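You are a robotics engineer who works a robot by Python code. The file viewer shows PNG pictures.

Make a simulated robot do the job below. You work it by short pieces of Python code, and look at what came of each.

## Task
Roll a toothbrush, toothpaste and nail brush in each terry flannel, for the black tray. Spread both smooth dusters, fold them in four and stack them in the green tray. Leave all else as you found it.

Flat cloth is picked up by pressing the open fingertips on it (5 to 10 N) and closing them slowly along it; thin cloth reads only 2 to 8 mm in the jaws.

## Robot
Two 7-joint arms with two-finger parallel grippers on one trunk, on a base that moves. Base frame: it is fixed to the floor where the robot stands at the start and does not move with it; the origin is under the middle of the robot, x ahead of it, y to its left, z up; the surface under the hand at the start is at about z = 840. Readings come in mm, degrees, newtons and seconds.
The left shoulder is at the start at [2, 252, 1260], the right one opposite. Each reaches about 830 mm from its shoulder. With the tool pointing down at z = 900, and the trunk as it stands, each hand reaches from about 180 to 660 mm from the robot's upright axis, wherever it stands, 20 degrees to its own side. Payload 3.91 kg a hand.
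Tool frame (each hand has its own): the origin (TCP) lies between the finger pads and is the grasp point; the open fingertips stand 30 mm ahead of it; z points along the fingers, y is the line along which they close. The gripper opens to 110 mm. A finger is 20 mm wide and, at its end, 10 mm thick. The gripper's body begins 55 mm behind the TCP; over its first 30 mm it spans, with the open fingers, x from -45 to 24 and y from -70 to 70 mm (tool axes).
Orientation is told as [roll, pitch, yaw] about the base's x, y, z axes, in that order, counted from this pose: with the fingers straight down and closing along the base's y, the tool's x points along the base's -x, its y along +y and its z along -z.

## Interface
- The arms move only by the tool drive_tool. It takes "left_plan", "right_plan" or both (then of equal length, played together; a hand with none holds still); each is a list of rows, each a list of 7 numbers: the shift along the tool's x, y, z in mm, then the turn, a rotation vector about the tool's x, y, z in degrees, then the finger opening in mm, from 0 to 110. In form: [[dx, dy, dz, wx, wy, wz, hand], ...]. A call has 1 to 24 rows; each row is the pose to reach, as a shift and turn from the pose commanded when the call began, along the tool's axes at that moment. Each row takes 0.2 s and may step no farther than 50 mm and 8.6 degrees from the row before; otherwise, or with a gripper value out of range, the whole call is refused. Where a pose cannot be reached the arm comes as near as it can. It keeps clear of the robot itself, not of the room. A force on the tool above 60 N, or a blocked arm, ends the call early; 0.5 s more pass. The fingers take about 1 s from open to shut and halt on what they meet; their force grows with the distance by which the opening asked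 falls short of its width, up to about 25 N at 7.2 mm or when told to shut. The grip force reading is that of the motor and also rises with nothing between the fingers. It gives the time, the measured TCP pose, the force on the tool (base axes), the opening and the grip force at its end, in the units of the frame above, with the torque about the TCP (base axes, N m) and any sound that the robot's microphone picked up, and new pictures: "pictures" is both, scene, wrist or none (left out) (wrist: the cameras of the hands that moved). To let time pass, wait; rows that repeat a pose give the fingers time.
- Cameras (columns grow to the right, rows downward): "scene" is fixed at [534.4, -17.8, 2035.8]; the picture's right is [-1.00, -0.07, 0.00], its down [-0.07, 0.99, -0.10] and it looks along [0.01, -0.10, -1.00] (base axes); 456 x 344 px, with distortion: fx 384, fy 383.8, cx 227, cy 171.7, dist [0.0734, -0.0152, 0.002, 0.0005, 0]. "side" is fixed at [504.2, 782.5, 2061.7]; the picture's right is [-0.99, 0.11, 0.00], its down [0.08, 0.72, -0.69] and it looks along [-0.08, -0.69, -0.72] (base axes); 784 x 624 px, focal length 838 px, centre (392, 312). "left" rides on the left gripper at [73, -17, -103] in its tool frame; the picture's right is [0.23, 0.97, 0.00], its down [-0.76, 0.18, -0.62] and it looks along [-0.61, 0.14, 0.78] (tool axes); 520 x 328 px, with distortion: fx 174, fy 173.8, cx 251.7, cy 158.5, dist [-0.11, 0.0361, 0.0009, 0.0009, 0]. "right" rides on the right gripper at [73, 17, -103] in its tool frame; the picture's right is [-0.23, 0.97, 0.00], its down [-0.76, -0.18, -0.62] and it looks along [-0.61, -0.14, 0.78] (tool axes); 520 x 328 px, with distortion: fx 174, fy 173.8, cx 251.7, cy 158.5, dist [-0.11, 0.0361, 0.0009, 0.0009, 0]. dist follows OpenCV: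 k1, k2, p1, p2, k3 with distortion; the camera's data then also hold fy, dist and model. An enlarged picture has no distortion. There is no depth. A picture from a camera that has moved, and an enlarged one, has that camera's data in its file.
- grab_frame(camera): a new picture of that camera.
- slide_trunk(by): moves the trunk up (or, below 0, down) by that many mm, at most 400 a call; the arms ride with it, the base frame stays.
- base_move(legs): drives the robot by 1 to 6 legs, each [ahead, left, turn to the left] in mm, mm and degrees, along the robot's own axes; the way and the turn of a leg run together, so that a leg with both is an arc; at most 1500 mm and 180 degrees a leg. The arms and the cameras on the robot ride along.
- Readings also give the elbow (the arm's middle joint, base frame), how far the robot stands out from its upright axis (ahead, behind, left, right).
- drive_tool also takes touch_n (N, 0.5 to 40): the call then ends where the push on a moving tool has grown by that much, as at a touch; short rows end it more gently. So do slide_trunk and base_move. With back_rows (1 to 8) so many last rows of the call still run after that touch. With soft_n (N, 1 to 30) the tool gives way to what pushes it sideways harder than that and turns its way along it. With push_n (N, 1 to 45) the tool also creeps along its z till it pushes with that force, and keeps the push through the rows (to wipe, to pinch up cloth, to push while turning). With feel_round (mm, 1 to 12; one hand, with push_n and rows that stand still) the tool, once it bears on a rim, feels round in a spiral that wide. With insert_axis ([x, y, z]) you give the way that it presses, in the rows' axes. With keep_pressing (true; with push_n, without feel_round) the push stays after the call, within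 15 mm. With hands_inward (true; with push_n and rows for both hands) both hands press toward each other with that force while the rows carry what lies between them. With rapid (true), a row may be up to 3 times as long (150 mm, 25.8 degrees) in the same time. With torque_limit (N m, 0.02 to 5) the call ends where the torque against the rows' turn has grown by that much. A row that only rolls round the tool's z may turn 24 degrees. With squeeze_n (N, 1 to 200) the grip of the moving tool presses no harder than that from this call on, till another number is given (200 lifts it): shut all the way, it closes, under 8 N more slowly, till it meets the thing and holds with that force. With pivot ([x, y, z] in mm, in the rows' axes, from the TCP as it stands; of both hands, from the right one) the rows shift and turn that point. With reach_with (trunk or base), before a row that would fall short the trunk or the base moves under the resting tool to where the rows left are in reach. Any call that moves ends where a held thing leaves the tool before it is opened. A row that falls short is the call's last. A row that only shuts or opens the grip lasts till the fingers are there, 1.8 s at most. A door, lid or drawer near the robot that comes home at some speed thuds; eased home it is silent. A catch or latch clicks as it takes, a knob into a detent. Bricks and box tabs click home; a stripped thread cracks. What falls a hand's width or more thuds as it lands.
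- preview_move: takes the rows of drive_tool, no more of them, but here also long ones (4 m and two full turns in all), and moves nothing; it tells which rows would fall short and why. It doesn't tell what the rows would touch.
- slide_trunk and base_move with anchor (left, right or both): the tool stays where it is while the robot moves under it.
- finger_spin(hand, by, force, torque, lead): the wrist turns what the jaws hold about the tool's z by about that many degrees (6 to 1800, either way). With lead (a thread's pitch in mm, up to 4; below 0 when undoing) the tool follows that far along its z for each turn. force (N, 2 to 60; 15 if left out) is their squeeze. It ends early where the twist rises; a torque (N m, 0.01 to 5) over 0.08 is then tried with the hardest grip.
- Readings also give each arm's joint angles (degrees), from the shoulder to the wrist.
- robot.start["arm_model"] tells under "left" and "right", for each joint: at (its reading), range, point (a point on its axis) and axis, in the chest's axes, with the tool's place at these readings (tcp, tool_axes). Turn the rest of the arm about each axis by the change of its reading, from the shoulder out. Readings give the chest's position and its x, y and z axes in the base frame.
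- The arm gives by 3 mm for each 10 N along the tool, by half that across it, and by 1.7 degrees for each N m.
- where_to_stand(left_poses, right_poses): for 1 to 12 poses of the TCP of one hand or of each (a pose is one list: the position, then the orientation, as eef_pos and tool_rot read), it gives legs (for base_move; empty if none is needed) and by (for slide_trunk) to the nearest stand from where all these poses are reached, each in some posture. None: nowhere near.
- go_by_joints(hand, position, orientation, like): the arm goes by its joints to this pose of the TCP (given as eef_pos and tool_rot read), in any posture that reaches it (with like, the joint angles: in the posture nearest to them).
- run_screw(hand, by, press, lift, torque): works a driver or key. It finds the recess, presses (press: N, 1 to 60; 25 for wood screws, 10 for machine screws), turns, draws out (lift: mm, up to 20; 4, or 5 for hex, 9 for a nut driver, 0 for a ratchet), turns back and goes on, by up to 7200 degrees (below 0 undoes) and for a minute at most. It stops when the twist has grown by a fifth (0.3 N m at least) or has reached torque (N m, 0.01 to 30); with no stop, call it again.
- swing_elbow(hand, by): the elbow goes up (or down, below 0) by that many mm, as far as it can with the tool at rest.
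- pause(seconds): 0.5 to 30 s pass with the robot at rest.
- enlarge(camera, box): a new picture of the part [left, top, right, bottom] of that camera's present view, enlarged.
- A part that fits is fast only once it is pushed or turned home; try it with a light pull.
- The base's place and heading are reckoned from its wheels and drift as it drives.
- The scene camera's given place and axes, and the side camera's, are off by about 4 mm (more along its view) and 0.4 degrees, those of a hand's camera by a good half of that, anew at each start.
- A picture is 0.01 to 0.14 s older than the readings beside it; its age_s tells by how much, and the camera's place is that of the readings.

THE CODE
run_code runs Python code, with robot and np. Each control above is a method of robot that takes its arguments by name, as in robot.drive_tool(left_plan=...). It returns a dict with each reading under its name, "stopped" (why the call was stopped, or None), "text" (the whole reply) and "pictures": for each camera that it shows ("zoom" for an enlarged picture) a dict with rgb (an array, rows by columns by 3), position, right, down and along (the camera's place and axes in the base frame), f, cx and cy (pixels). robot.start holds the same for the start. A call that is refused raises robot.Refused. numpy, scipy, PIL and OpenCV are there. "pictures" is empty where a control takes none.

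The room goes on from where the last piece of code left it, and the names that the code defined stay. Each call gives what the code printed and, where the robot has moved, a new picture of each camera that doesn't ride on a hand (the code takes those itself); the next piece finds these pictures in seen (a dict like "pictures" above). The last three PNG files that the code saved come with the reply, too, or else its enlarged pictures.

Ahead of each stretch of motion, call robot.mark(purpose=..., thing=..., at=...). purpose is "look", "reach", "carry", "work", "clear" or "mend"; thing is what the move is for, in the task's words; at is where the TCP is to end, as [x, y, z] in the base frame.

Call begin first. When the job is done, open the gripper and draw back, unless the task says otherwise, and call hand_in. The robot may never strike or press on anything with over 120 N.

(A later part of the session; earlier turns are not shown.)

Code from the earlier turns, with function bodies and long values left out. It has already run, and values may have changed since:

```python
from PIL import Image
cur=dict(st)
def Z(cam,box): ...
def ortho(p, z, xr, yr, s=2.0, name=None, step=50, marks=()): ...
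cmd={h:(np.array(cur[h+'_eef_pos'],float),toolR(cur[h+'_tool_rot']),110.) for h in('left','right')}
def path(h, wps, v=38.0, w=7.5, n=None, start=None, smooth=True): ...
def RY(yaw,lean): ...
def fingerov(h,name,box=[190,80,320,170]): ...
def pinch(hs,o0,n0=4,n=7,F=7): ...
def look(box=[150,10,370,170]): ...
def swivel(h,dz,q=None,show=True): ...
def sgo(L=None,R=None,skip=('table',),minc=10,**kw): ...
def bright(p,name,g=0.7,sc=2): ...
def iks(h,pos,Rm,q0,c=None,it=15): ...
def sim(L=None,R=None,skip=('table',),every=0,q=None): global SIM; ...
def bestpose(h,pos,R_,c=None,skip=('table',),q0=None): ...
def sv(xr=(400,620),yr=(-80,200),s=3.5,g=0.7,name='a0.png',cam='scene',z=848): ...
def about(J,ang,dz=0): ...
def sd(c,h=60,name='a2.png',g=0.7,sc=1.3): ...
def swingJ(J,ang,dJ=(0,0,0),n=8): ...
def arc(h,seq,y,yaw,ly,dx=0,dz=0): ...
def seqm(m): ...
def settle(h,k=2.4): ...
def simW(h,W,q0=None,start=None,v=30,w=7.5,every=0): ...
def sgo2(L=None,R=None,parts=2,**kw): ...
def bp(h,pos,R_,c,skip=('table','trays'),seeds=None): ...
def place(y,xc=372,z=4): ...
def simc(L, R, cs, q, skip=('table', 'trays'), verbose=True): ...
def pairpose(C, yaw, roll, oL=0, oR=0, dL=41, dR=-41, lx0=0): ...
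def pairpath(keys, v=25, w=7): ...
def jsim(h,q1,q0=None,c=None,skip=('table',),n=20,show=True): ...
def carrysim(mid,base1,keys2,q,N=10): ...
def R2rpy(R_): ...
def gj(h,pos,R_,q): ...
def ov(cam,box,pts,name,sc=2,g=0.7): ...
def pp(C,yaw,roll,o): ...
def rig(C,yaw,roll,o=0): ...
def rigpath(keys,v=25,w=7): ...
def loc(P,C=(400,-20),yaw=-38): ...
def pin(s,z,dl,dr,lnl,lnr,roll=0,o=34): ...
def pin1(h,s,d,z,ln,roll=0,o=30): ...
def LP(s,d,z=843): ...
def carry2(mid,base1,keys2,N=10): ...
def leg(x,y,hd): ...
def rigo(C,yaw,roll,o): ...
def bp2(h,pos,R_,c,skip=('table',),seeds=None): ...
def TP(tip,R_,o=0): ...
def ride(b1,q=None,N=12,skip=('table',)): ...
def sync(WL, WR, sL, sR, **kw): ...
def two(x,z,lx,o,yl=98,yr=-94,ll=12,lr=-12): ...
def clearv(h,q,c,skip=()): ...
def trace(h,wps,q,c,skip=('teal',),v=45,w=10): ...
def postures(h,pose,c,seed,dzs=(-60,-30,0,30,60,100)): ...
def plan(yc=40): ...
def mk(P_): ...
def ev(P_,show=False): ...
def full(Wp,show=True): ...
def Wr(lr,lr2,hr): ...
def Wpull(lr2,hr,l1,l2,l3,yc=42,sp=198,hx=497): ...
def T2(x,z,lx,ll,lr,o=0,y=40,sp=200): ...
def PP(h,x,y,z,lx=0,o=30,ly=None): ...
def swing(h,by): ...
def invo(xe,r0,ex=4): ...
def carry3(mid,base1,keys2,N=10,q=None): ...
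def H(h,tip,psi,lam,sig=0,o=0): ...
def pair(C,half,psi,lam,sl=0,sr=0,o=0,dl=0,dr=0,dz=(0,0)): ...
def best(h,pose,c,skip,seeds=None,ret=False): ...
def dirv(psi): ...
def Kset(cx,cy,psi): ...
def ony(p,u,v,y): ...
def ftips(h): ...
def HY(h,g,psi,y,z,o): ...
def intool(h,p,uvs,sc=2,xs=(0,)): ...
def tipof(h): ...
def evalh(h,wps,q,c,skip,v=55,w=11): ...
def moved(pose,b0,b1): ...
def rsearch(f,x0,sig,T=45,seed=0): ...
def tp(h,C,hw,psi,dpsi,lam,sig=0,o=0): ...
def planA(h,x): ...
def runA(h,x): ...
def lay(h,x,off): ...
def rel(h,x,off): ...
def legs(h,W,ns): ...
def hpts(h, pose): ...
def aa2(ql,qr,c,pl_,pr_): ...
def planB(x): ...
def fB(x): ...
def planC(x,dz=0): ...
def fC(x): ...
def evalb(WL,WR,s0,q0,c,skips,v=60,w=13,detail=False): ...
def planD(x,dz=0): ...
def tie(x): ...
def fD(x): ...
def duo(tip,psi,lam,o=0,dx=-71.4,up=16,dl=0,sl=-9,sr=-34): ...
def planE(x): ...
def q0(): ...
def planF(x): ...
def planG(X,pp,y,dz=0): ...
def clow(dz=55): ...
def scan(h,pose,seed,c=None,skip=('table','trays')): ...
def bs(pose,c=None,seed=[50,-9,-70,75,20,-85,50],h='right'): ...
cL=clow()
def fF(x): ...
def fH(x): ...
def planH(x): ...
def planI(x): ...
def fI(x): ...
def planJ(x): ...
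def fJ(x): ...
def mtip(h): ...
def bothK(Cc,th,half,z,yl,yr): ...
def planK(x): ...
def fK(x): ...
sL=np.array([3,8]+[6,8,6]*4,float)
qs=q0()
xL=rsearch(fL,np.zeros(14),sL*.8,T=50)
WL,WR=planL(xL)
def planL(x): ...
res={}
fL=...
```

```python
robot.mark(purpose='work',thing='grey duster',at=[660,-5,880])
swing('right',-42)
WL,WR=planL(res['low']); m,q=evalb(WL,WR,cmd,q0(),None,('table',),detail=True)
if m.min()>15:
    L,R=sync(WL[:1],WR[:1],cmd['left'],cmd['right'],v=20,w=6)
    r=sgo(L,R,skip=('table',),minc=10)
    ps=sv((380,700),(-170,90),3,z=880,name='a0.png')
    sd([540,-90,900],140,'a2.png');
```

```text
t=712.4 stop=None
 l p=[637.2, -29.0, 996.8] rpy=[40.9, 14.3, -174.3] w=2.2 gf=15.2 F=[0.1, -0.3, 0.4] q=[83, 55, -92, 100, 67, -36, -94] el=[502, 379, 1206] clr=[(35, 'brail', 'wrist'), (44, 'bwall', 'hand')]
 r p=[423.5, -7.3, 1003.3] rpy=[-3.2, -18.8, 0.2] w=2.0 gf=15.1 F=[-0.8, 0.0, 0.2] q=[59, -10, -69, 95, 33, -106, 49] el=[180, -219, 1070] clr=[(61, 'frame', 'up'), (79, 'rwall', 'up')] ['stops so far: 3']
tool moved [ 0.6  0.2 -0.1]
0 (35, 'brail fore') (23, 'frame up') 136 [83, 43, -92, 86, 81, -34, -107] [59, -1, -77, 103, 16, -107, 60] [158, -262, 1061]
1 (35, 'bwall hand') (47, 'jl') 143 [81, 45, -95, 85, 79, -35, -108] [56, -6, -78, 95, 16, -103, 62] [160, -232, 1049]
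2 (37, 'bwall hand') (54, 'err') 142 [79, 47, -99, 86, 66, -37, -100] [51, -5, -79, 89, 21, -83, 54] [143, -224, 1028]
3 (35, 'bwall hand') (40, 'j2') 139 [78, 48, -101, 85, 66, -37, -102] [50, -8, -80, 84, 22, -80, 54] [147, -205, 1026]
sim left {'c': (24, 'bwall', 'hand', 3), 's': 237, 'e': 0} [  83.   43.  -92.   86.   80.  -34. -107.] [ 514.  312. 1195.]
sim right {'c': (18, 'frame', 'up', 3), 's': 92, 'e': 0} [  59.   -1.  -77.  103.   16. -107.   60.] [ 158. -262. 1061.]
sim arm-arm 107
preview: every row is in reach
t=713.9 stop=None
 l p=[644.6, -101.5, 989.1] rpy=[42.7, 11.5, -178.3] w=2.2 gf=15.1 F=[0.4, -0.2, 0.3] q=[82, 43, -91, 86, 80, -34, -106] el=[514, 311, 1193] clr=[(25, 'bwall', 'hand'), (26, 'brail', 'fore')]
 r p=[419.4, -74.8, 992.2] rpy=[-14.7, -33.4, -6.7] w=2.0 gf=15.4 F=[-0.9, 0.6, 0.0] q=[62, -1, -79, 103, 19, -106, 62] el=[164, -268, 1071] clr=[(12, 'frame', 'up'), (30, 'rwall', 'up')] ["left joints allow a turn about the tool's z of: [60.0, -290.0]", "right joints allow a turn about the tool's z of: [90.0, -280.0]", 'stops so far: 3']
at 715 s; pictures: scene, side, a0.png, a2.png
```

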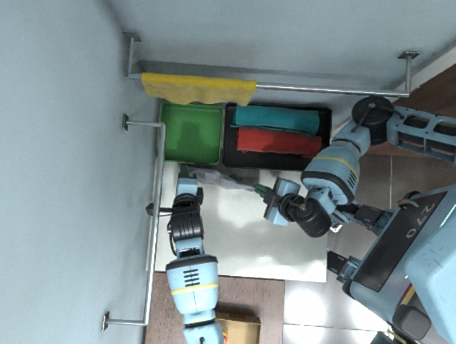

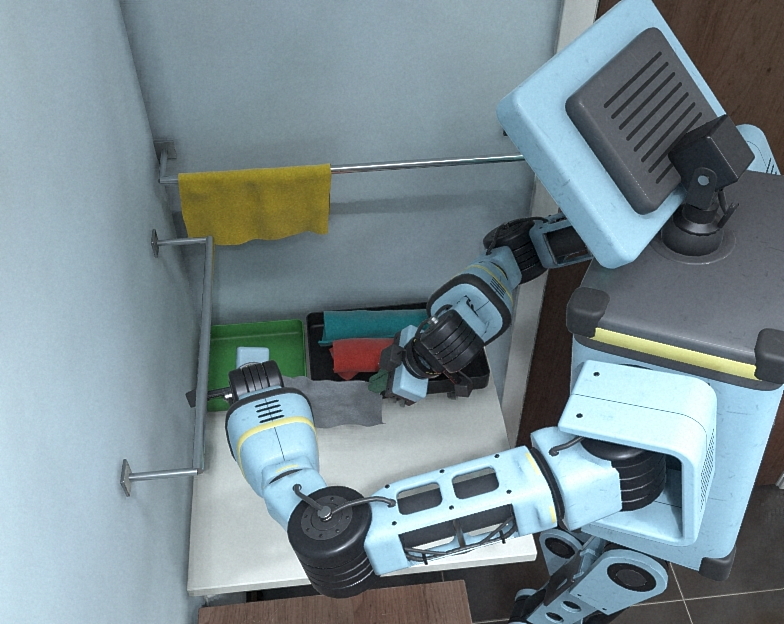

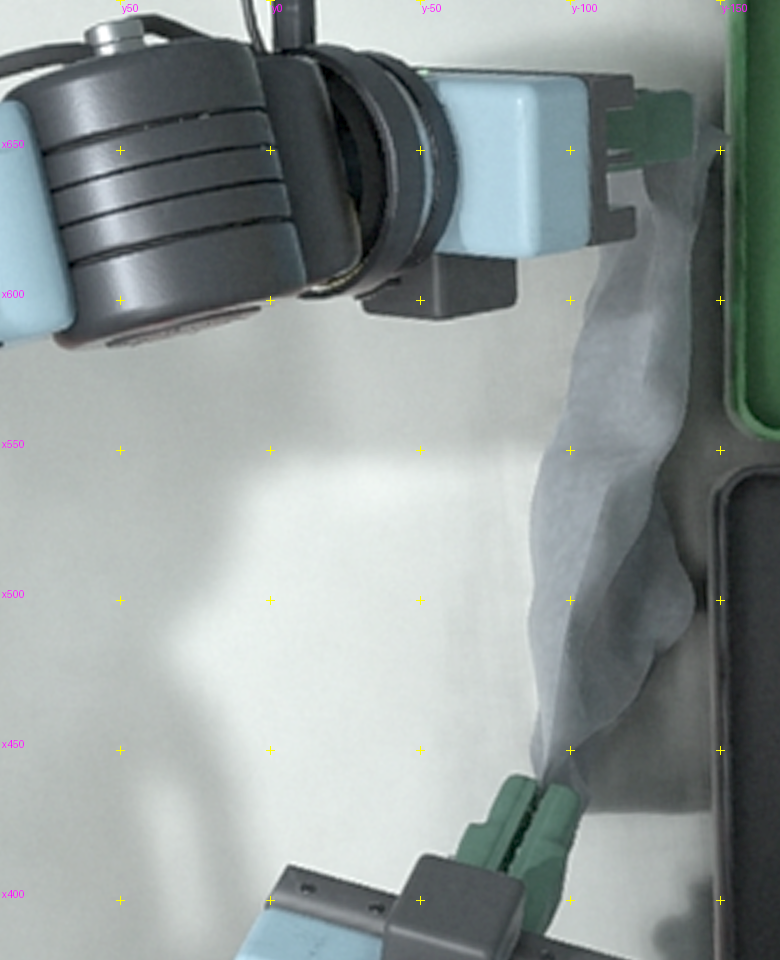

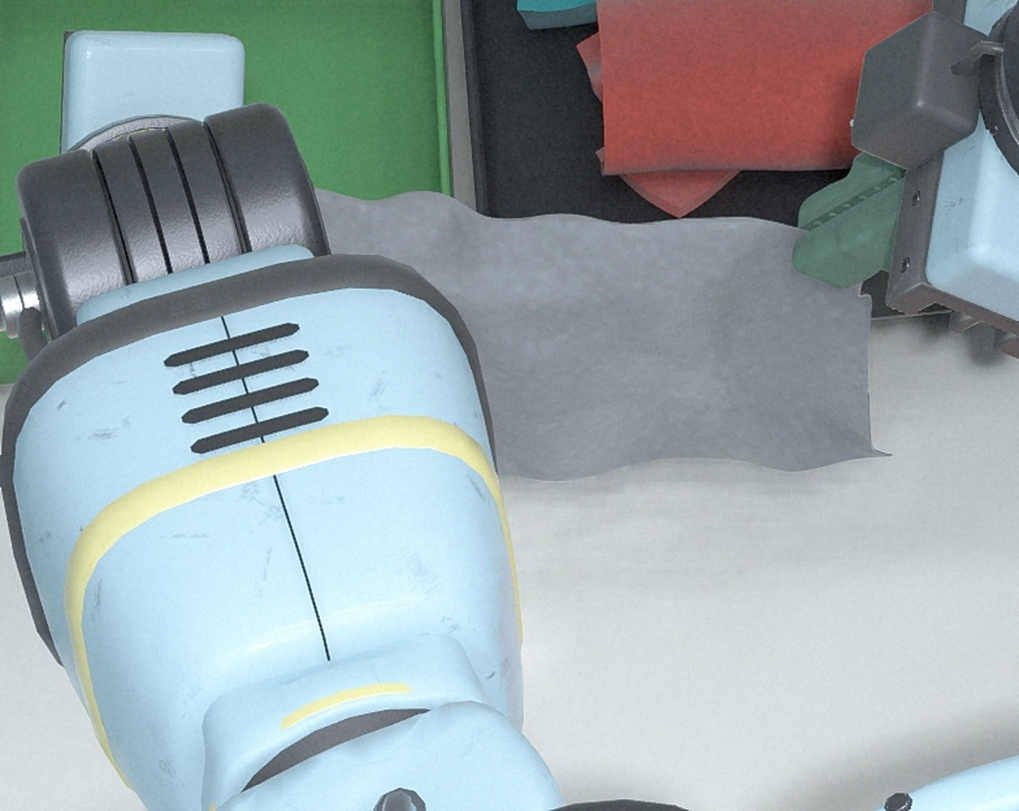

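```python
x=res['low']; th=-4+x[0]; e=dirv(th+90); C0=np.array([530+x[1],-103,0.])
K=[bothK(C0+e*32+[-3,0,0],th,108,942,(x[2],-36+x[3],-10+x[4]),(x[5],-9+x[6],-30+x[7])),
   bothK(C0+e*104+[-14,0,0],th+2,108,872,(x[8],-26+x[9],-8+x[10]),(x[11],-2+x[12],-22+x[13])),
   bothK(C0+e*132+[-22,0,0],th+4,108,853,(x[8],-22+x[9],-6+x[10]),(x[11]-4,0+x[12],-20+x[13]))]
WL=[k[0] for k in K]; WR=[k[1] for k in K]
m,q=evalb(WL,WR,cmd,q0(),None,('table',),detail=True)
if m[1:].min()>18:
    L,R=sync(WL,WR,cmd['left'],cmd['right'],v=18,w=6)
    r=sgo(L,R,skip=('table',),minc=8)
    ps=sv((380,700),(-170,90),3,z=845,name='a0.png')
    sd([540,-40,850],140,'a2.png');
    pl=robot.grab_frame(camera='left')['pictures']['left']; bright(pl,'a1.png',0.6,2)
```

```text
0 (37, 'bwall hand') (38, 'jl') 145 [81, 46, -93, 87, 79, -35, -108] [59, -5, -80, 97, 19, -105, 64] [169, -239, 1063]
1 (44, 'bwall hand') (49, 'frame up') 141 [79, 50, -99, 91, 61, -39, -94] [53, -5, -82, 91, 24, -84, 55] [148, -230, 1034]
2 (52, 'bwall hand') (42, 'j2') 142 [78, 52, -100, 91, 62, -41, -95] [51, -8, -82, 87, 24, -83, 57] [148, -208, 1027]
sim left {'c': (22, 'bwall', 'hand', 2), 's': 238, 'e': 0.3} [ 78.  52. -99.  91.  62. -41. -95.] [ 501.  362. 1179.]
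sim right {'c': (21, 'frame', 'up', 0), 's': 68, 'e': 0.3} [ 51.  -8. -82.  87.  24. -83.  57.] [ 148. -208. 1027.]
sim arm-arm 117
preview: every row is in reach
t=720.0 stop=None
 l p=[644.2, 28.1, 879.7] rpy=[22.5, 15.1, -177.3] w=2.2 gf=15.6 F=[0.2, -0.2, 0.4] q=[78, 52, -100, 91, 62, -42, -95] el=[502, 362, 1180] clr=[(37, 'bwall', 'hand'), (72, 'brail', 'fore')]
 r p=[420.3, 36.8, 880.0] rpy=[3.3, -24.4, -3.3] w=2.0 gf=15.4 F=[-0.8, 0.0, 0.1] q=[51, -8, -82, 87, 24, -83, 57] el=[147, -208, 1026] clr=[(72, 'frame', 'up'), (90, 'rwall', 'up')] ["left joints allow a turn about the tool's z of: [100.0, -330.0]", "right joints allow a turn about the tool's z of: [40.0, -200.0]", 'stops so far: 3']
at 720 s; pictures: scene, side, a0.png, a2.png, a1.png
```

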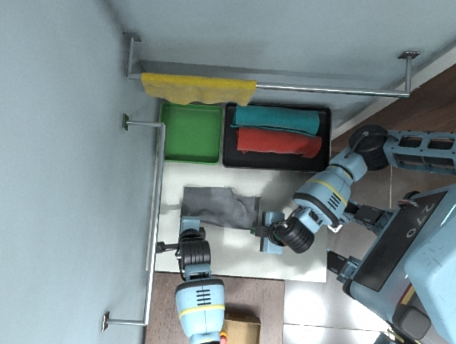

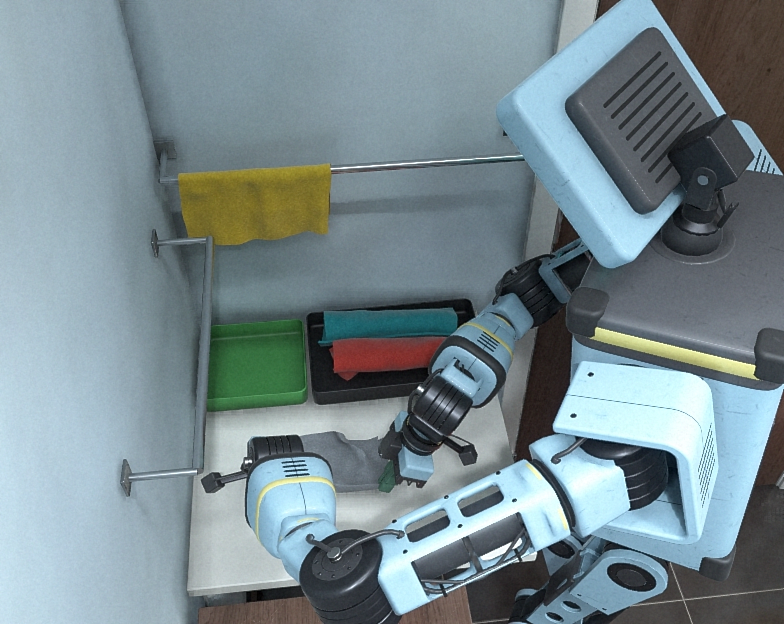

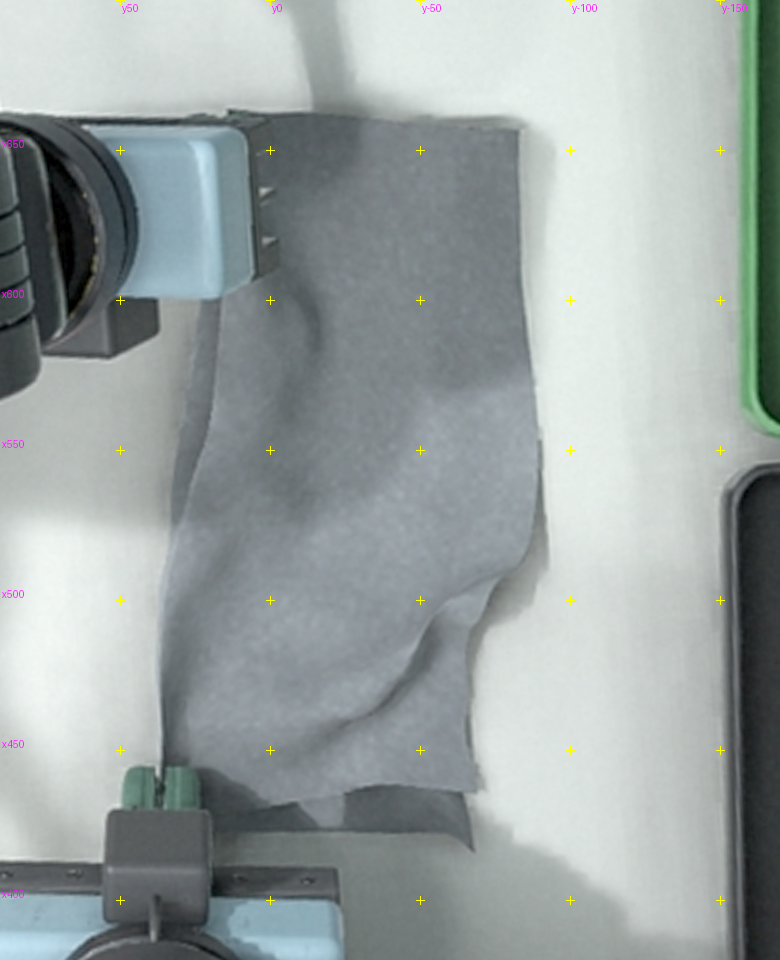

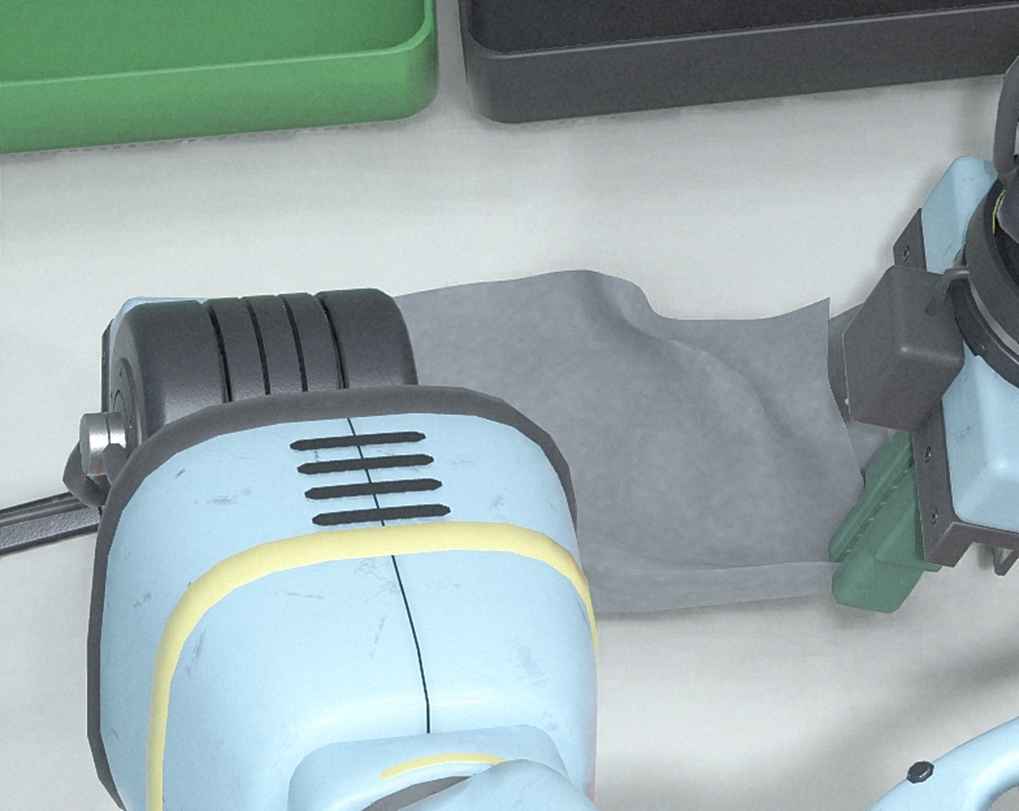

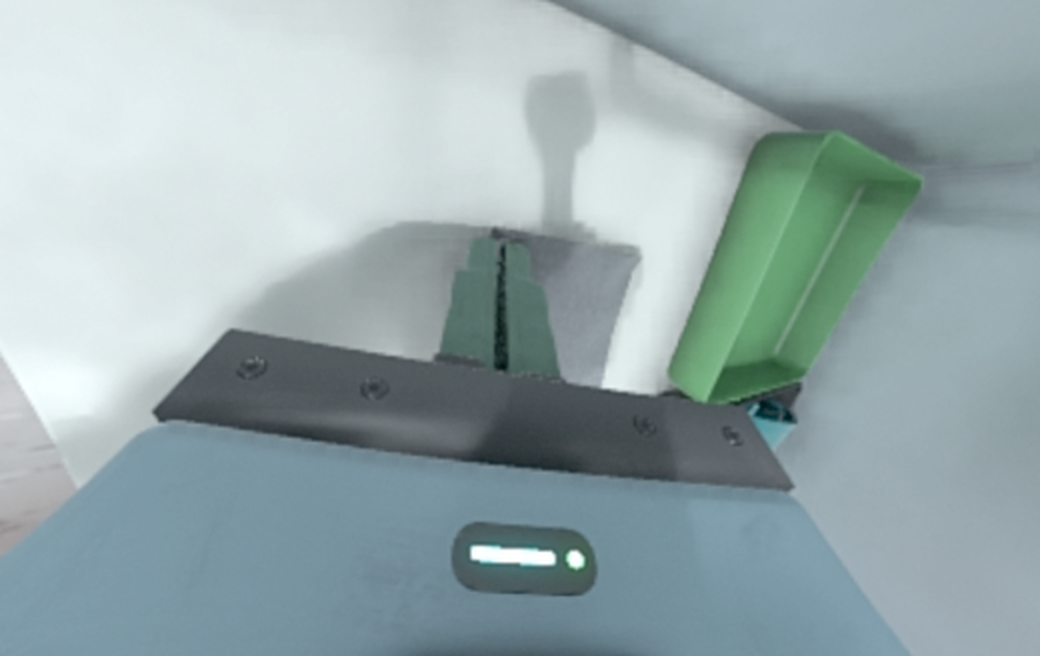

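```python
pl=Z('left',[235,95,335,160]); bright(pl,'a0.png',0.5,2)
pr=Z('right',[110,70,290,190]); bright(pr,'a1.png',0.55,2)
ps=Z('scene',[172,178,222,222]); bright(ps,'a2.png',0.6,2.2)
```

```text
at 720 s; pictures: a0.png, a1.png, a2.png
```

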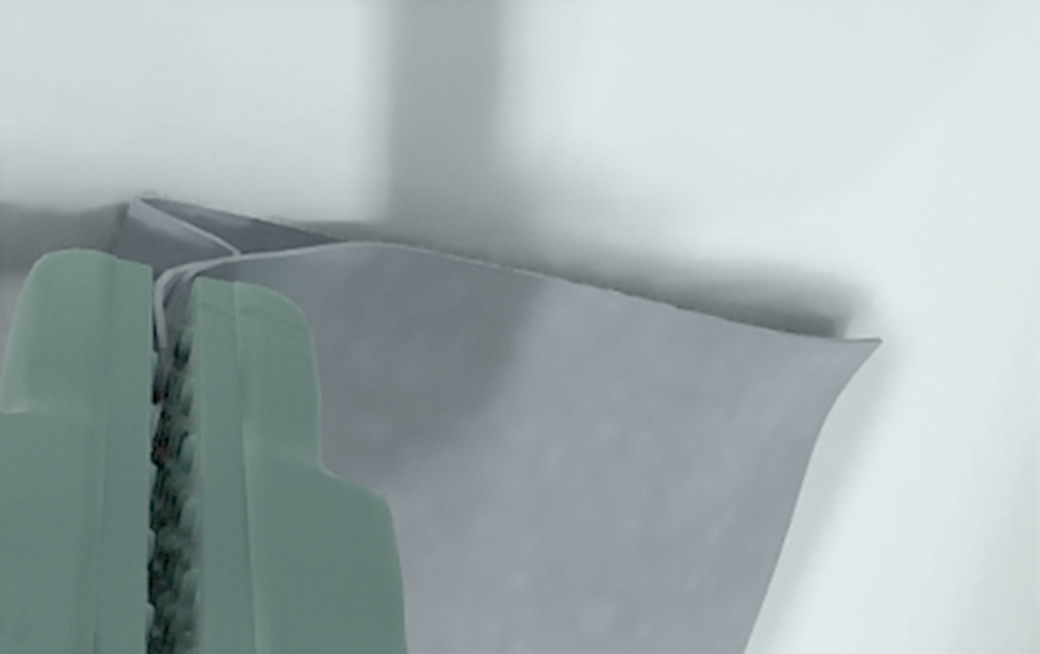

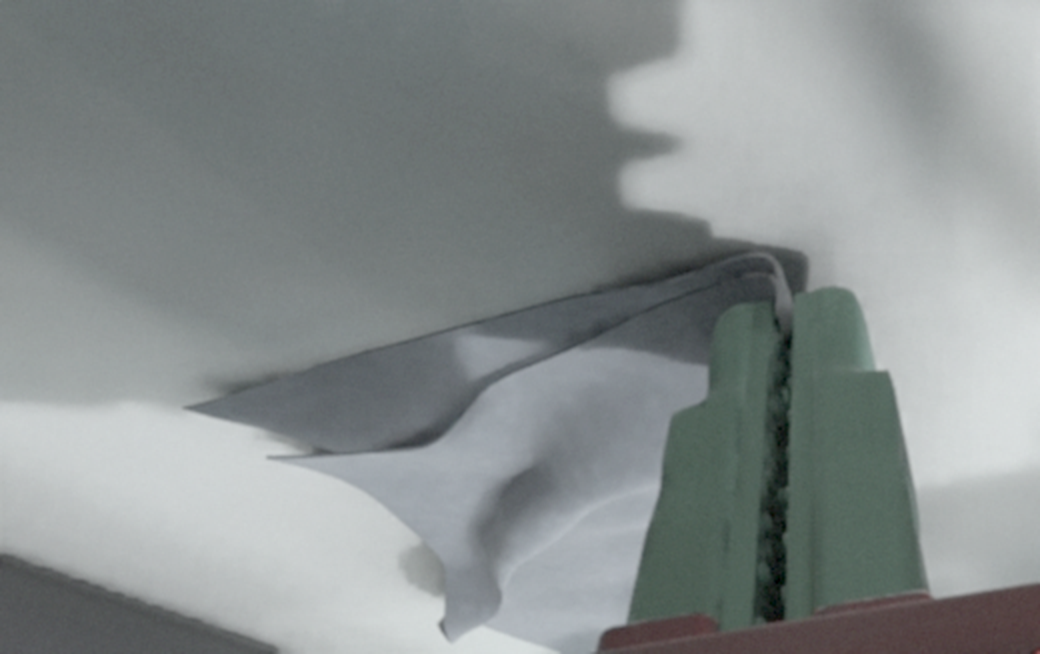

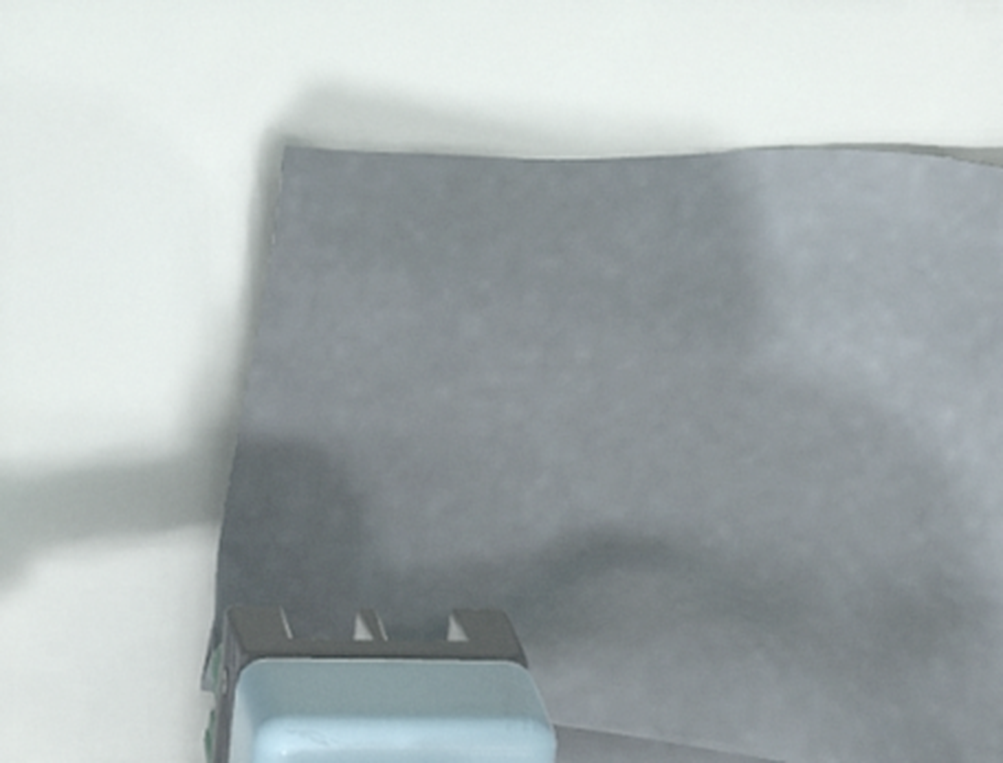

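```python
qr=q0()['right']
for c,nm in((None,'top'),(cL,'low')):
    for x,y in[(520,-70),(550,-70),(580,-70),(550,-105),(580,-105)]:
        print(nm,x,y,[(sg,(lambda b:None if b is None else (b[0],b[3][1],b[3][3]))(bs(H('right',[x,y,846],-90,0,sg,0),c,qr))) for sg in(-14,-22,-30)])
for P in[(350,20),(330,20),(320,0),(300,0)]:
    print(P,bs(H('right',[P[0],P[1],853],-95,0,-18,0),None,qr))
```

```text
top 520 -70 [(-14, (25, -11, 57)), (-22, (47, -7, 67)), (-30, (57, -5, 74))]
top 550 -70 [(-14, (-18, -18, 42)), (-22, (21, -12, 55)), (-30, (47, -7, 64))]
top 580 -70 [(-14, None), (-22, (-24, -19, 39)), (-30, (13, -13, 52))]
top 550 -105 [(-14, (8, -14, 44)), (-22, (44, -8, 57)), (-30, (54, -6, 65))]
top 580 -105 [(-14, None), (-22, (2, -15, 41)), (-30, (38, -9, 53))]
low 520 -70 [(-14, (37, -8, 75)), (-22, (43, -7, 83)), (-30, (49, -6, 89))]
low 550 -70 [(-14, (26, -11, 64)), (-22, (38, -9, 74)), (-30, (43, -7, 81))]
low 580 -70 [(-14, (-9, -17, 52)), (-22, (23, -11, 63)), (-30, (39, -8, 72))]
low 550 -105 [(-14, (37, -8, 66)), (-22, (40, -8, 75)), (-30, (49, -7, 82))]
low 580 -105 [(-14, (18, -12, 54)), (-22, (38, -9, 65)), (-30, (39, -8, 73))]
(350, 20) (60, (57, 'frame', 'up'), 65, [45, -2, -82, 102, 22, -98, 61], [111, -223, 999])
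(330, 20) (56, (52, 'frame', 'up'), 61, [43, -1, -83, 106, 21, -99, 62], [101, -228, 993])
(320, 0) (49, (49, 'frame', 'up'), 54, [38, 2, -78, 109, 17, -101, 57], [73, -231, 976])
(300, 0) (41, (36, 'frame', 'up'), 46, [39, 4, -81, 113, 18, -102, 61], [71, -244, 979])
at 720 s; pictures: none, as the robot has not moved
```

```python
tl,tr=tipof('left'),tipof('right'); print(tl,tr)
def planM(x):
    th=-5+x[0]; e=dirv(th+90); C0=np.array([438+x[1],-88+x[14],0.])
    K=[bothK((520,-25),-5,108,925,(x[2],-34+x[3],-10+x[4]),(x[5],-6+x[6],-28+x[7])),
       bothK((480,-70),th,108,978,(x[2],-38+x[3],-6+x[4]),(x[5],-8+x[6],-32+x[7])),
       bothK(C0,th,108,970,(x[2],-38+x[3],-2+x[4]),(x[15],-8+x[16],-30+x[17])),
       bothK(C0+e*32,th,108,942,(x[2],-34+x[3],-2+x[4]),(x[15],-6+x[16],-27+x[17])),
       bothK(C0+e*98,th,108,872,(x[8],-26+x[9],-4+x[10]),(x[11],-2+x[12],-18+x[13])),
       bothK(C0+e*122,th,108,853,(x[8],-22+x[9],-4+x[10]),(x[11],0+x[12],-16+x[13]))]
    return [k[0] for k in K],[k[1] for k in K]
sM=np.array([4,8]+[6,8,6]*4+[8,8,8,6],float)
def fM(x):
    if abs(x[1])>12 or x[0]<-10 or x[0]>5 or abs(x[14])>15: return -1e9
    m,_=evalb(*planM(x),cmd,q0(),None,('table',),v=55,w=15); return np.minimum(m,34).min()*2+np.minimum(m,34).mean()*4-0.4*np.sum((x/sM)**2)
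xM=rsearch(fM,np.zeros(18),sM*.8,T=90); print(xM.round(0))
WL,WR=planM(xM); m,q=evalb(WL,WR,cmd,q0(),None,('table',),detail=True)
```

```text
[652.31699788  15.90097965 853.        ] [433.46663113  38.15676341 853.        ]
evals 911 score 125.0
[-10.  10.  -1. -12.  -1.  -5. -14.  -1.   1.   4.  -3.  -6.   7.  -5.
  -0. -15.  -2. -14.]
0 (52, 'bwall hand') (15, 'jl') 155 [77, 57, -94, 95, 92, -24, -120] [58, -11, -87, 95, 17, -111, 62] [177, -206, 1060]
1 (42, 'brail fore') (12, 'jl') 156 [79, 51, -88, 93, 108, -33, -136] [85, -11, -102, 105, 47, -111, 94] [229, -239, 1187]
2 (48, 'brail fore') (10, 'jl') 172 [78, 48, -89, 93, 109, -34, -135] [86, -7, -109, 118, 39, -112, 117] [220, -265, 1186]
3 (54, 'err') (13, 'self') 179 [77, 50, -91, 93, 107, -35, -136] [82, -10, -109, 112, 39, -108, 118] [223, -242, 1166]
4 (52, 'err') (34, 'self') 166 [86, 48, -107, 96, 80, -42, -108] [75, -8, -106, 101, 42, -84, 106] [207, -247, 1127]
5 (54, 'err') (26, 'j2') 162 [86, 49, -109, 95, 78, -44, -108] [72, -11, -107, 96, 42, -80, 105] [206, -229, 1114]
at 720 s; pictures: none, as the robot has not moved
```

```python
qr=q0()['right']; ql=q0()['left']
for c,nm in((None,'top'),(cL,'low')):
    for P in[(605,5),(630,-30),(660,-70)]:
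        out=[]
        for ps,lam,sg in[(-90,0,-44),(-70,-10,-42),(-45,-25,-36),(-10,-42,-15),(10,-44,-8),(-110,12,-42)]:
            b=bs(H('right',[P[0],P[1],850],ps,lam,sg,0),c,qr); out.append(None if b is None else (b[0],b[3][1],b[3][3]))
        print(nm,P,out)
    for P,o in[((645,-59,844),(-90,0,-8)),((635,30,960),(-90,-35,-10)),((620,115,900),(-90,-40,-10))]:
        print(nm,'L',P,bs(H('left',P,*o,0),c,ql,'left'))
```

```text
top (605, 5) [None, (-20, -18, 48), (-13, -17, 48), (-13, -17, 49), (-1, -15, 48), None]
top (630, -30) [None, (-31, -20, 37), (-26, -19, 37), (-24, -19, 39), (-17, -18, 36), None]
top (660, -70) [None, None, None, None, None, None]
top L (645, -59, 844) (42, (27, 'bwall', 'hand'), 195, [83, 25, -102, 64, 78, -66, -103], [506, 206, 1177])
top L (635, 30, 960) (34, (29, 'brail', 'wrist'), 269, [112, 59, -132, 104, 89, -24, -101], [496, 403, 1289])
top L (620, 115, 900) (72, (57, 'bwall', 'hand'), 294, [98, 74, -126, 105, 98, -16, -125], [457, 474, 1243])
low (605, 5) [(-3, -16, 67), (13, -13, 69), (23, -11, 69), (21, -12, 70), (36, -9, 70), (-22, -19, 64)]
low (630, -30) [(4, -14, 62), (19, -12, 63), (27, -11, 63), (26, -11, 64), (39, -9, 63), (-14, -17, 60)]
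low (660, -70) [(3, -15, 54), (16, -12, 54), (22, -11, 53), (23, -11, 55), (32, -10, 53), (-15, -18, 51)]
low L (645, -59, 844) (42, (27, 'bwall', 'hand'), 216, [93, 34, -99, 83, 75, -74, -94], [552, 232, 1146])
low L (635, 30, 960) (34, (29, 'brail', 'wrist'), 268, [133, 66, -138, 116, 87, -30, -96], [506, 423, 1259])
low L (620, 115, 900) (72, (57, 'bwall', 'hand'), 296, [115, 85, -128, 118, 89, -26, -117], [448, 501, 1195])
at 720 s; pictures: none, as the robot has not moved
```

```python
tl=tipof('left')
robot.mark(purpose='mend',thing='grey duster',at=[640,-59,895])
WL=[H('left',tl+[0,3,1],-82,-20,-15,20),H('left',tl+[-2,10,26],-84,-16,-13,30),H('left',[645,-30,880],-88,-4,-10,36),H('left',[644,-58,868],-90,0,-8,36)]
m,q=evalb(WL,[cmd['right']]*4,cmd,q0(),None,('table',),detail=True)
L=legs('left',WL,[3,2,2,2])
r=sgo(L,None,skip=('table',),minc=10)
pl=Z('left',[120,60,370,200]); bright(pl,'a0.png',0.55,2); ortho(pl,845,(570,690),(-110,50),6,'a1.png',10)
I=Image.open('a1.png'); Image.fromarray((255*(np.array(I)/255.)**0.6).astype(np.uint8)).save('a1.png')
```

```text
0 (53, 'err') (42, 'j2') 135 [78, 50, -99, 92, 57, -48, -80] [51, -8, -82, 87, 24, -83, 57] [148, -208, 1026]
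1 (54, 'err') (42, 'j2') 155 [82, 51, -99, 93, 65, -54, -87] [51, -8, -82, 87, 24, -83, 57] [148, -208, 1026]
2 (48, 'bwall hand') (42, 'j2') 136 [86, 35, -100, 78, 74, -66, -96] [51, -8, -82, 87, 24, -83, 57] [148, -208, 1026]
3 (43, 'bwall hand') (42, 'j2') 128 [85, 27, -101, 67, 78, -69, -102] [51, -8, -82, 87, 24, -83, 57] [148, -208, 1026]
sim left {'c': (27, 'bwall', 'hand', 8), 's': 200, 'e': 0} [  85.   27. -100.   67.   77.  -69. -102.] [ 510.  214. 1187.]
sim arm-arm 98
preview: every row is in reach
t=722.4 stop=None
 l p=[638.9, -56.7, 897.9] rpy=[-0.2, 7.9, -179.8] w=36.0 gf=0.2 F=[-0.1, 0.2, 0.0] q=[85, 27, -100, 67, 77, -70, -102] el=[510, 215, 1187] clr=[(28, 'bwall', 'hand'), (44, 'brail', 'fore')]
 r p=[420.3, 37.3, 880.3] rpy=[3.3, -24.4, -3.3] w=2.0 gf=15.3 F=[-0.6, 0.2, 0.3] q=[51, -8, -82, 87, 24, -83, 57] el=[148, -208, 1026] clr=[(72, 'frame', 'up'), (90, 'rwall', 'up')] ["left joints allow a turn about the tool's z of: [70.0, -280.0]", 'stops so far: 3']
at 722 s; pictures: scene, side, a0.png, a1.png
```

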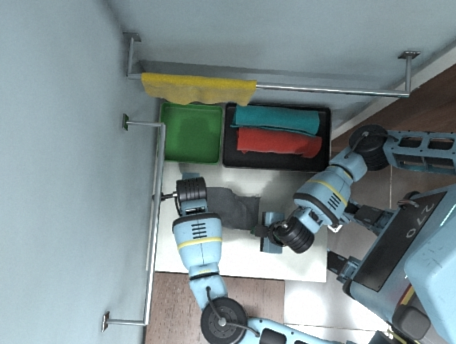

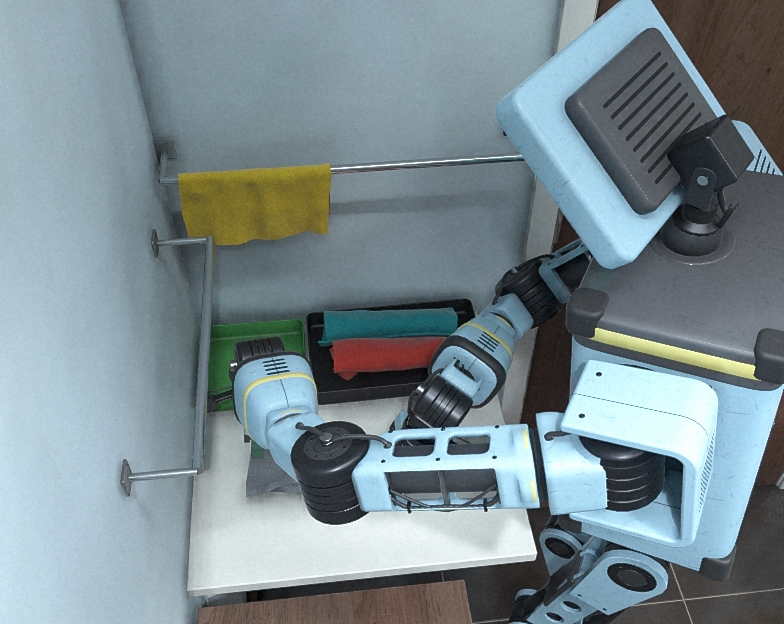

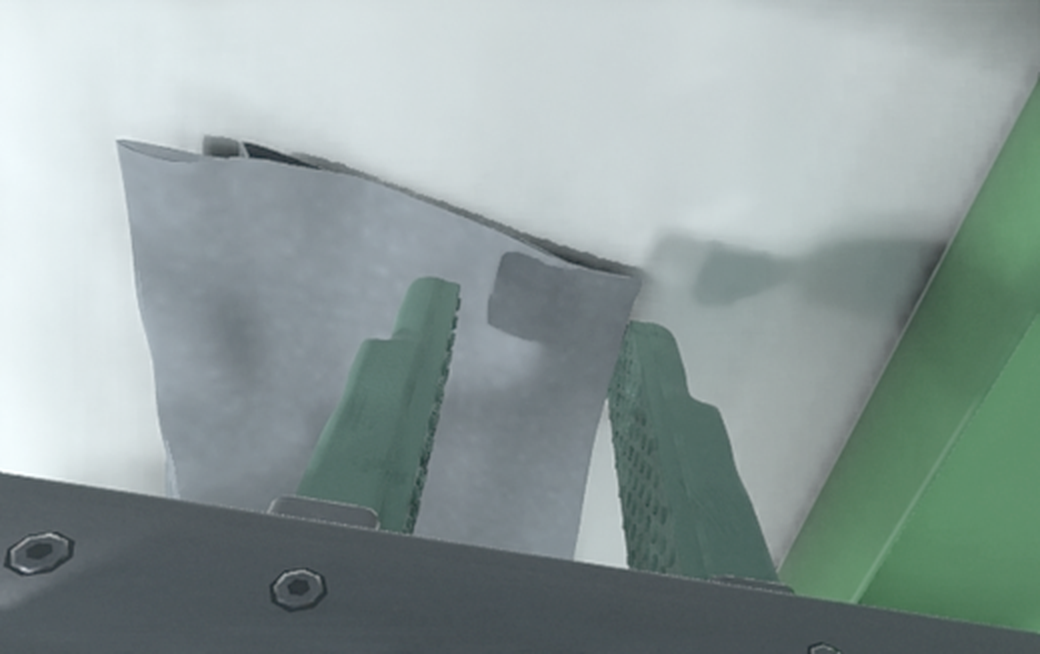

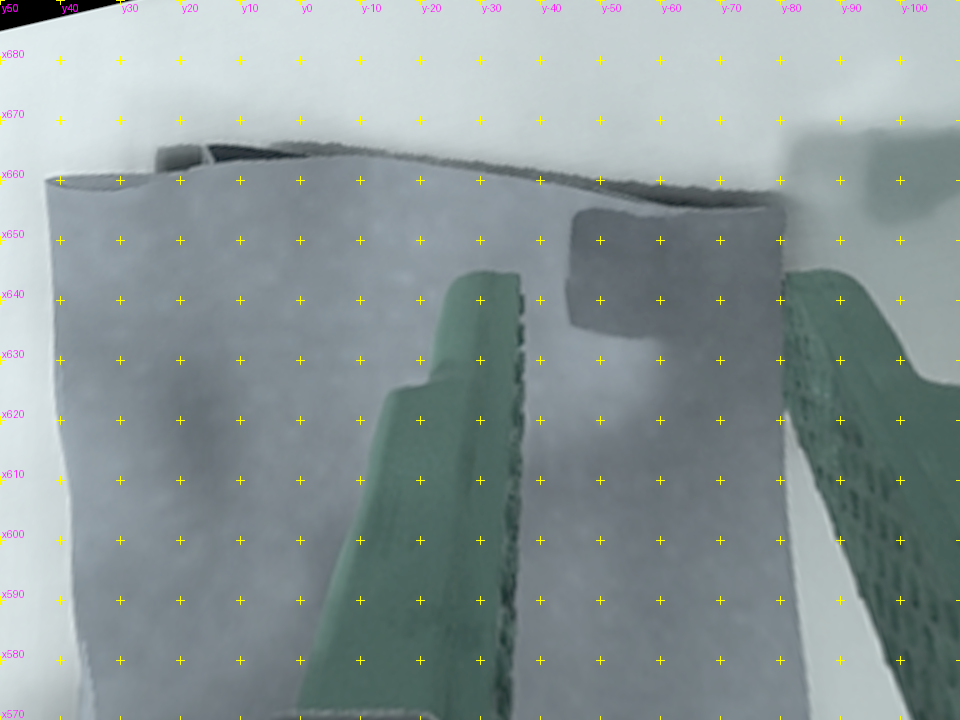

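```python
eL=mtip('left')-tipof('left')
robot.mark(purpose='mend',thing='grey duster',at=[640,-55,871])
L=path('left',[H('left',np.array([643,-55.5,845])-eL,-90,0,-6,36)],n=3)
r=sgo(L,None,skip=('table',),minc=10); print(mtip('left'))
bright(Z('left',[150,75,350,195]),'a0.png',0.55,2)
```

```text
sim left {'c': (22, 'bwall', 'hand', 2), 's': 195, 'e': 0.1} [  82.   25.  -99.   62.   79.  -68. -106.] [ 505.  207. 1173.]
sim arm-arm 96
preview: every row is in reach
t=723.3 stop=None
 l p=[640.8, -56.6, 874.6] rpy=[-0.1, 5.8, -179.8] w=36.0 gf=0.0 F=[-0.5, -0.3, 0.2] q=[82, 25, -99, 62, 79, -68, -106] el=[505, 207, 1172] clr=[(22, 'bwall', 'hand'), (56, 'brail', 'fore')]
 r p=[420.3, 37.0, 880.2] rpy=[3.3, -24.4, -3.3] w=2.0 gf=15.4 F=[-0.8, 0.5, 0.4] q=[51, -8, -82, 87, 24, -83, 57] el=[148, -208, 1026] clr=[(72, 'frame', 'up'), (90, 'rwall', 'up')] ["left joints allow a turn about the tool's z of: [60.0, -280.0]", 'stops so far: 3']
[643.83148306 -56.53705791 844.75362419]
at 723 s; pictures: scene, side, a0.png
```

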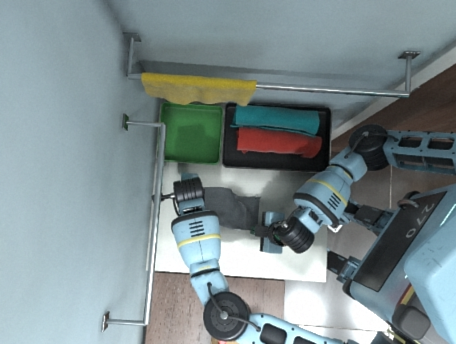

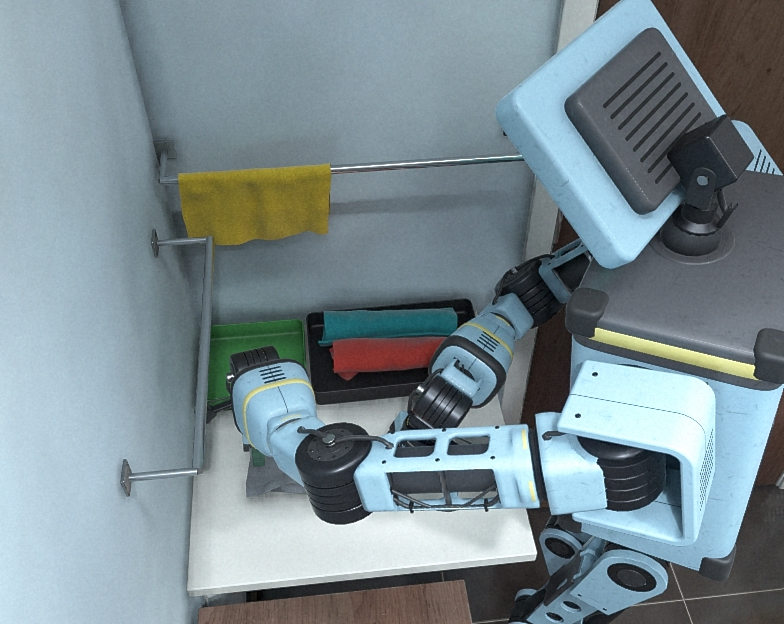

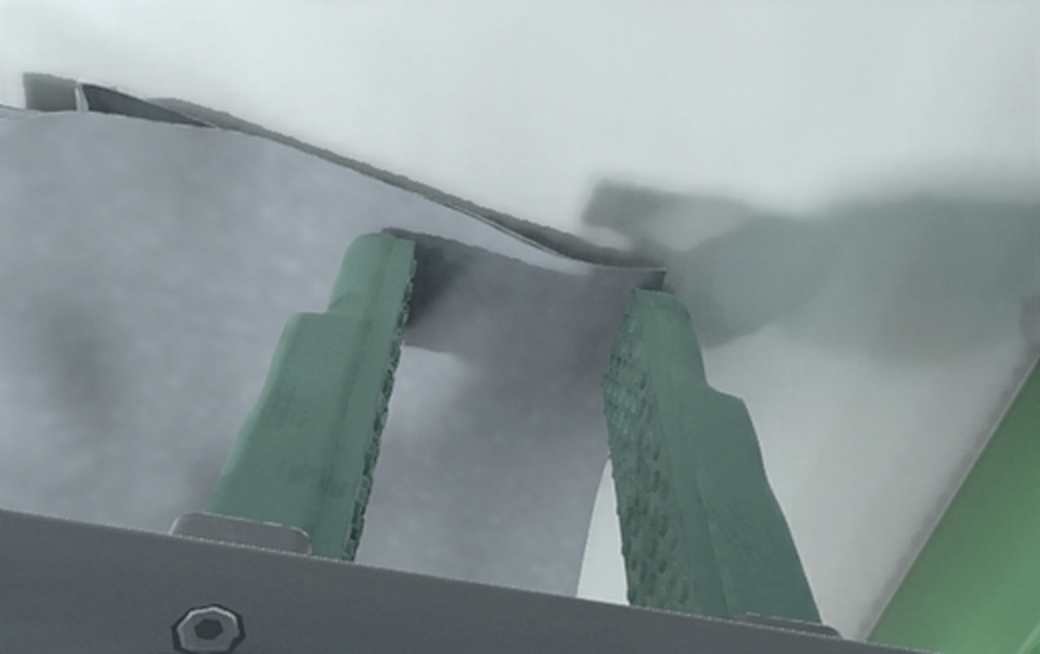

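```python
r=pinch(['left'],36,n0=3,n=8,F=6)
bright(Z('left',[150,75,350,195]),'a0.png',0.55,2); print(mtip('left'))
if cur['left_width']>1:
    settle('left'); tl=tipof('left')
    robot.mark(purpose='mend',thing='grey duster',at=[630,45,950])
    WL=[H('left',tl+[0,6,25],-90,-4,-7,0),H('left',[636,-8,905],-90,-22,-9,0),H('left',[628,45,925],-88,-40,-10,0)]
    m,q=evalb(WL,[cmd['right']]*3,cmd,q0(),None,('table',),detail=True)
    L=path('left',WL,v=20,w=6)
    r=sgo(L,None,skip=('table',),minc=10)
    ps=sv((400,700),(-130,130),3,z=845,name='a1.png')
    pl=robot.grab_frame(camera='left')['pictures']['left']; bright(pl,'a2.png',0.6,2)
```

```text
t=727.9 stop=None
 l p=[641.4, -57.0, 871.7] rpy=[-0.2, 6.0, -179.6] w=3.2 gf=14.6 F=[-0.4, -0.5, 5.9] q=[82, 25, -99, 61, 78, -68, -106] el=[504, 206, 1170] clr=[(22, 'bwall', 'hand'), (58, 'brail', 'fore')]
 r p=[420.0, 37.0, 880.3] rpy=[3.3, -24.5, -3.3] w=2.0 gf=15.7 F=[-0.5, 0.3, 0.4] q=[51, -8, -82, 87, 24, -83, 57] el=[148, -208, 1026] clr=[(72, 'frame', 'up'), (90, 'rwall', 'up')] ["left joints allow a turn about the tool's z of: [60.0, -280.0]", 'stops so far: 3']
[644.5350273  -56.87339093 841.86452491]
0 (39, 'bwall hand') (42, 'j2') 132 [83, 30, -98, 70, 77, -66, -103] [51, -8, -82, 87, 24, -83, 57] [147, -208, 1026]
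1 (46, 'bwall hand') (42, 'j2') 147 [82, 51, -94, 93, 74, -51, -99] [51, -8, -82, 87, 24, -83, 57] [147, -208, 1026]
2 (53, 'err') (42, 'j2') 151 [75, 68, -92, 104, 76, -30, -103] [51, -8, -82, 87, 24, -83, 57] [147, -208, 1026]
sim left {'c': (24, 'bwall', 'hand', 0), 's': 204, 'e': 0} [  75.   68.  -91.  104.   76.  -30. -103.] [ 469.  447. 1200.]
sim arm-arm 100
preview: every row is in reach
t=730.0 stop=None
 l p=[622.6, 64.4, 947.4] rpy=[40.6, 7.6, -171.9] w=3.0 gf=13.9 F=[0.1, -0.3, -0.1] q=[73, 68, -89, 104, 77, -30, -104] el=[468, 449, 1196] clr=[(52, 'bwall', 'hand'), (73, 'brail', 'wrist')]
 r p=[420.7, 36.9, 879.8] rpy=[3.3, -24.4, -3.3] w=2.0 gf=15.1 F=[-0.7, 0.4, 0.6] q=[51, -8, -82, 87, 24, -83, 57] el=[148, -208, 1026] clr=[(72, 'frame', 'up'), (90, 'rwall', 'up')] ["left joints allow a turn about the tool's z of: [70.0, -280.0]", 'stops so far: 3']
at 730 s; pictures: scene, side, a0.png, a1.png, a2.png
```

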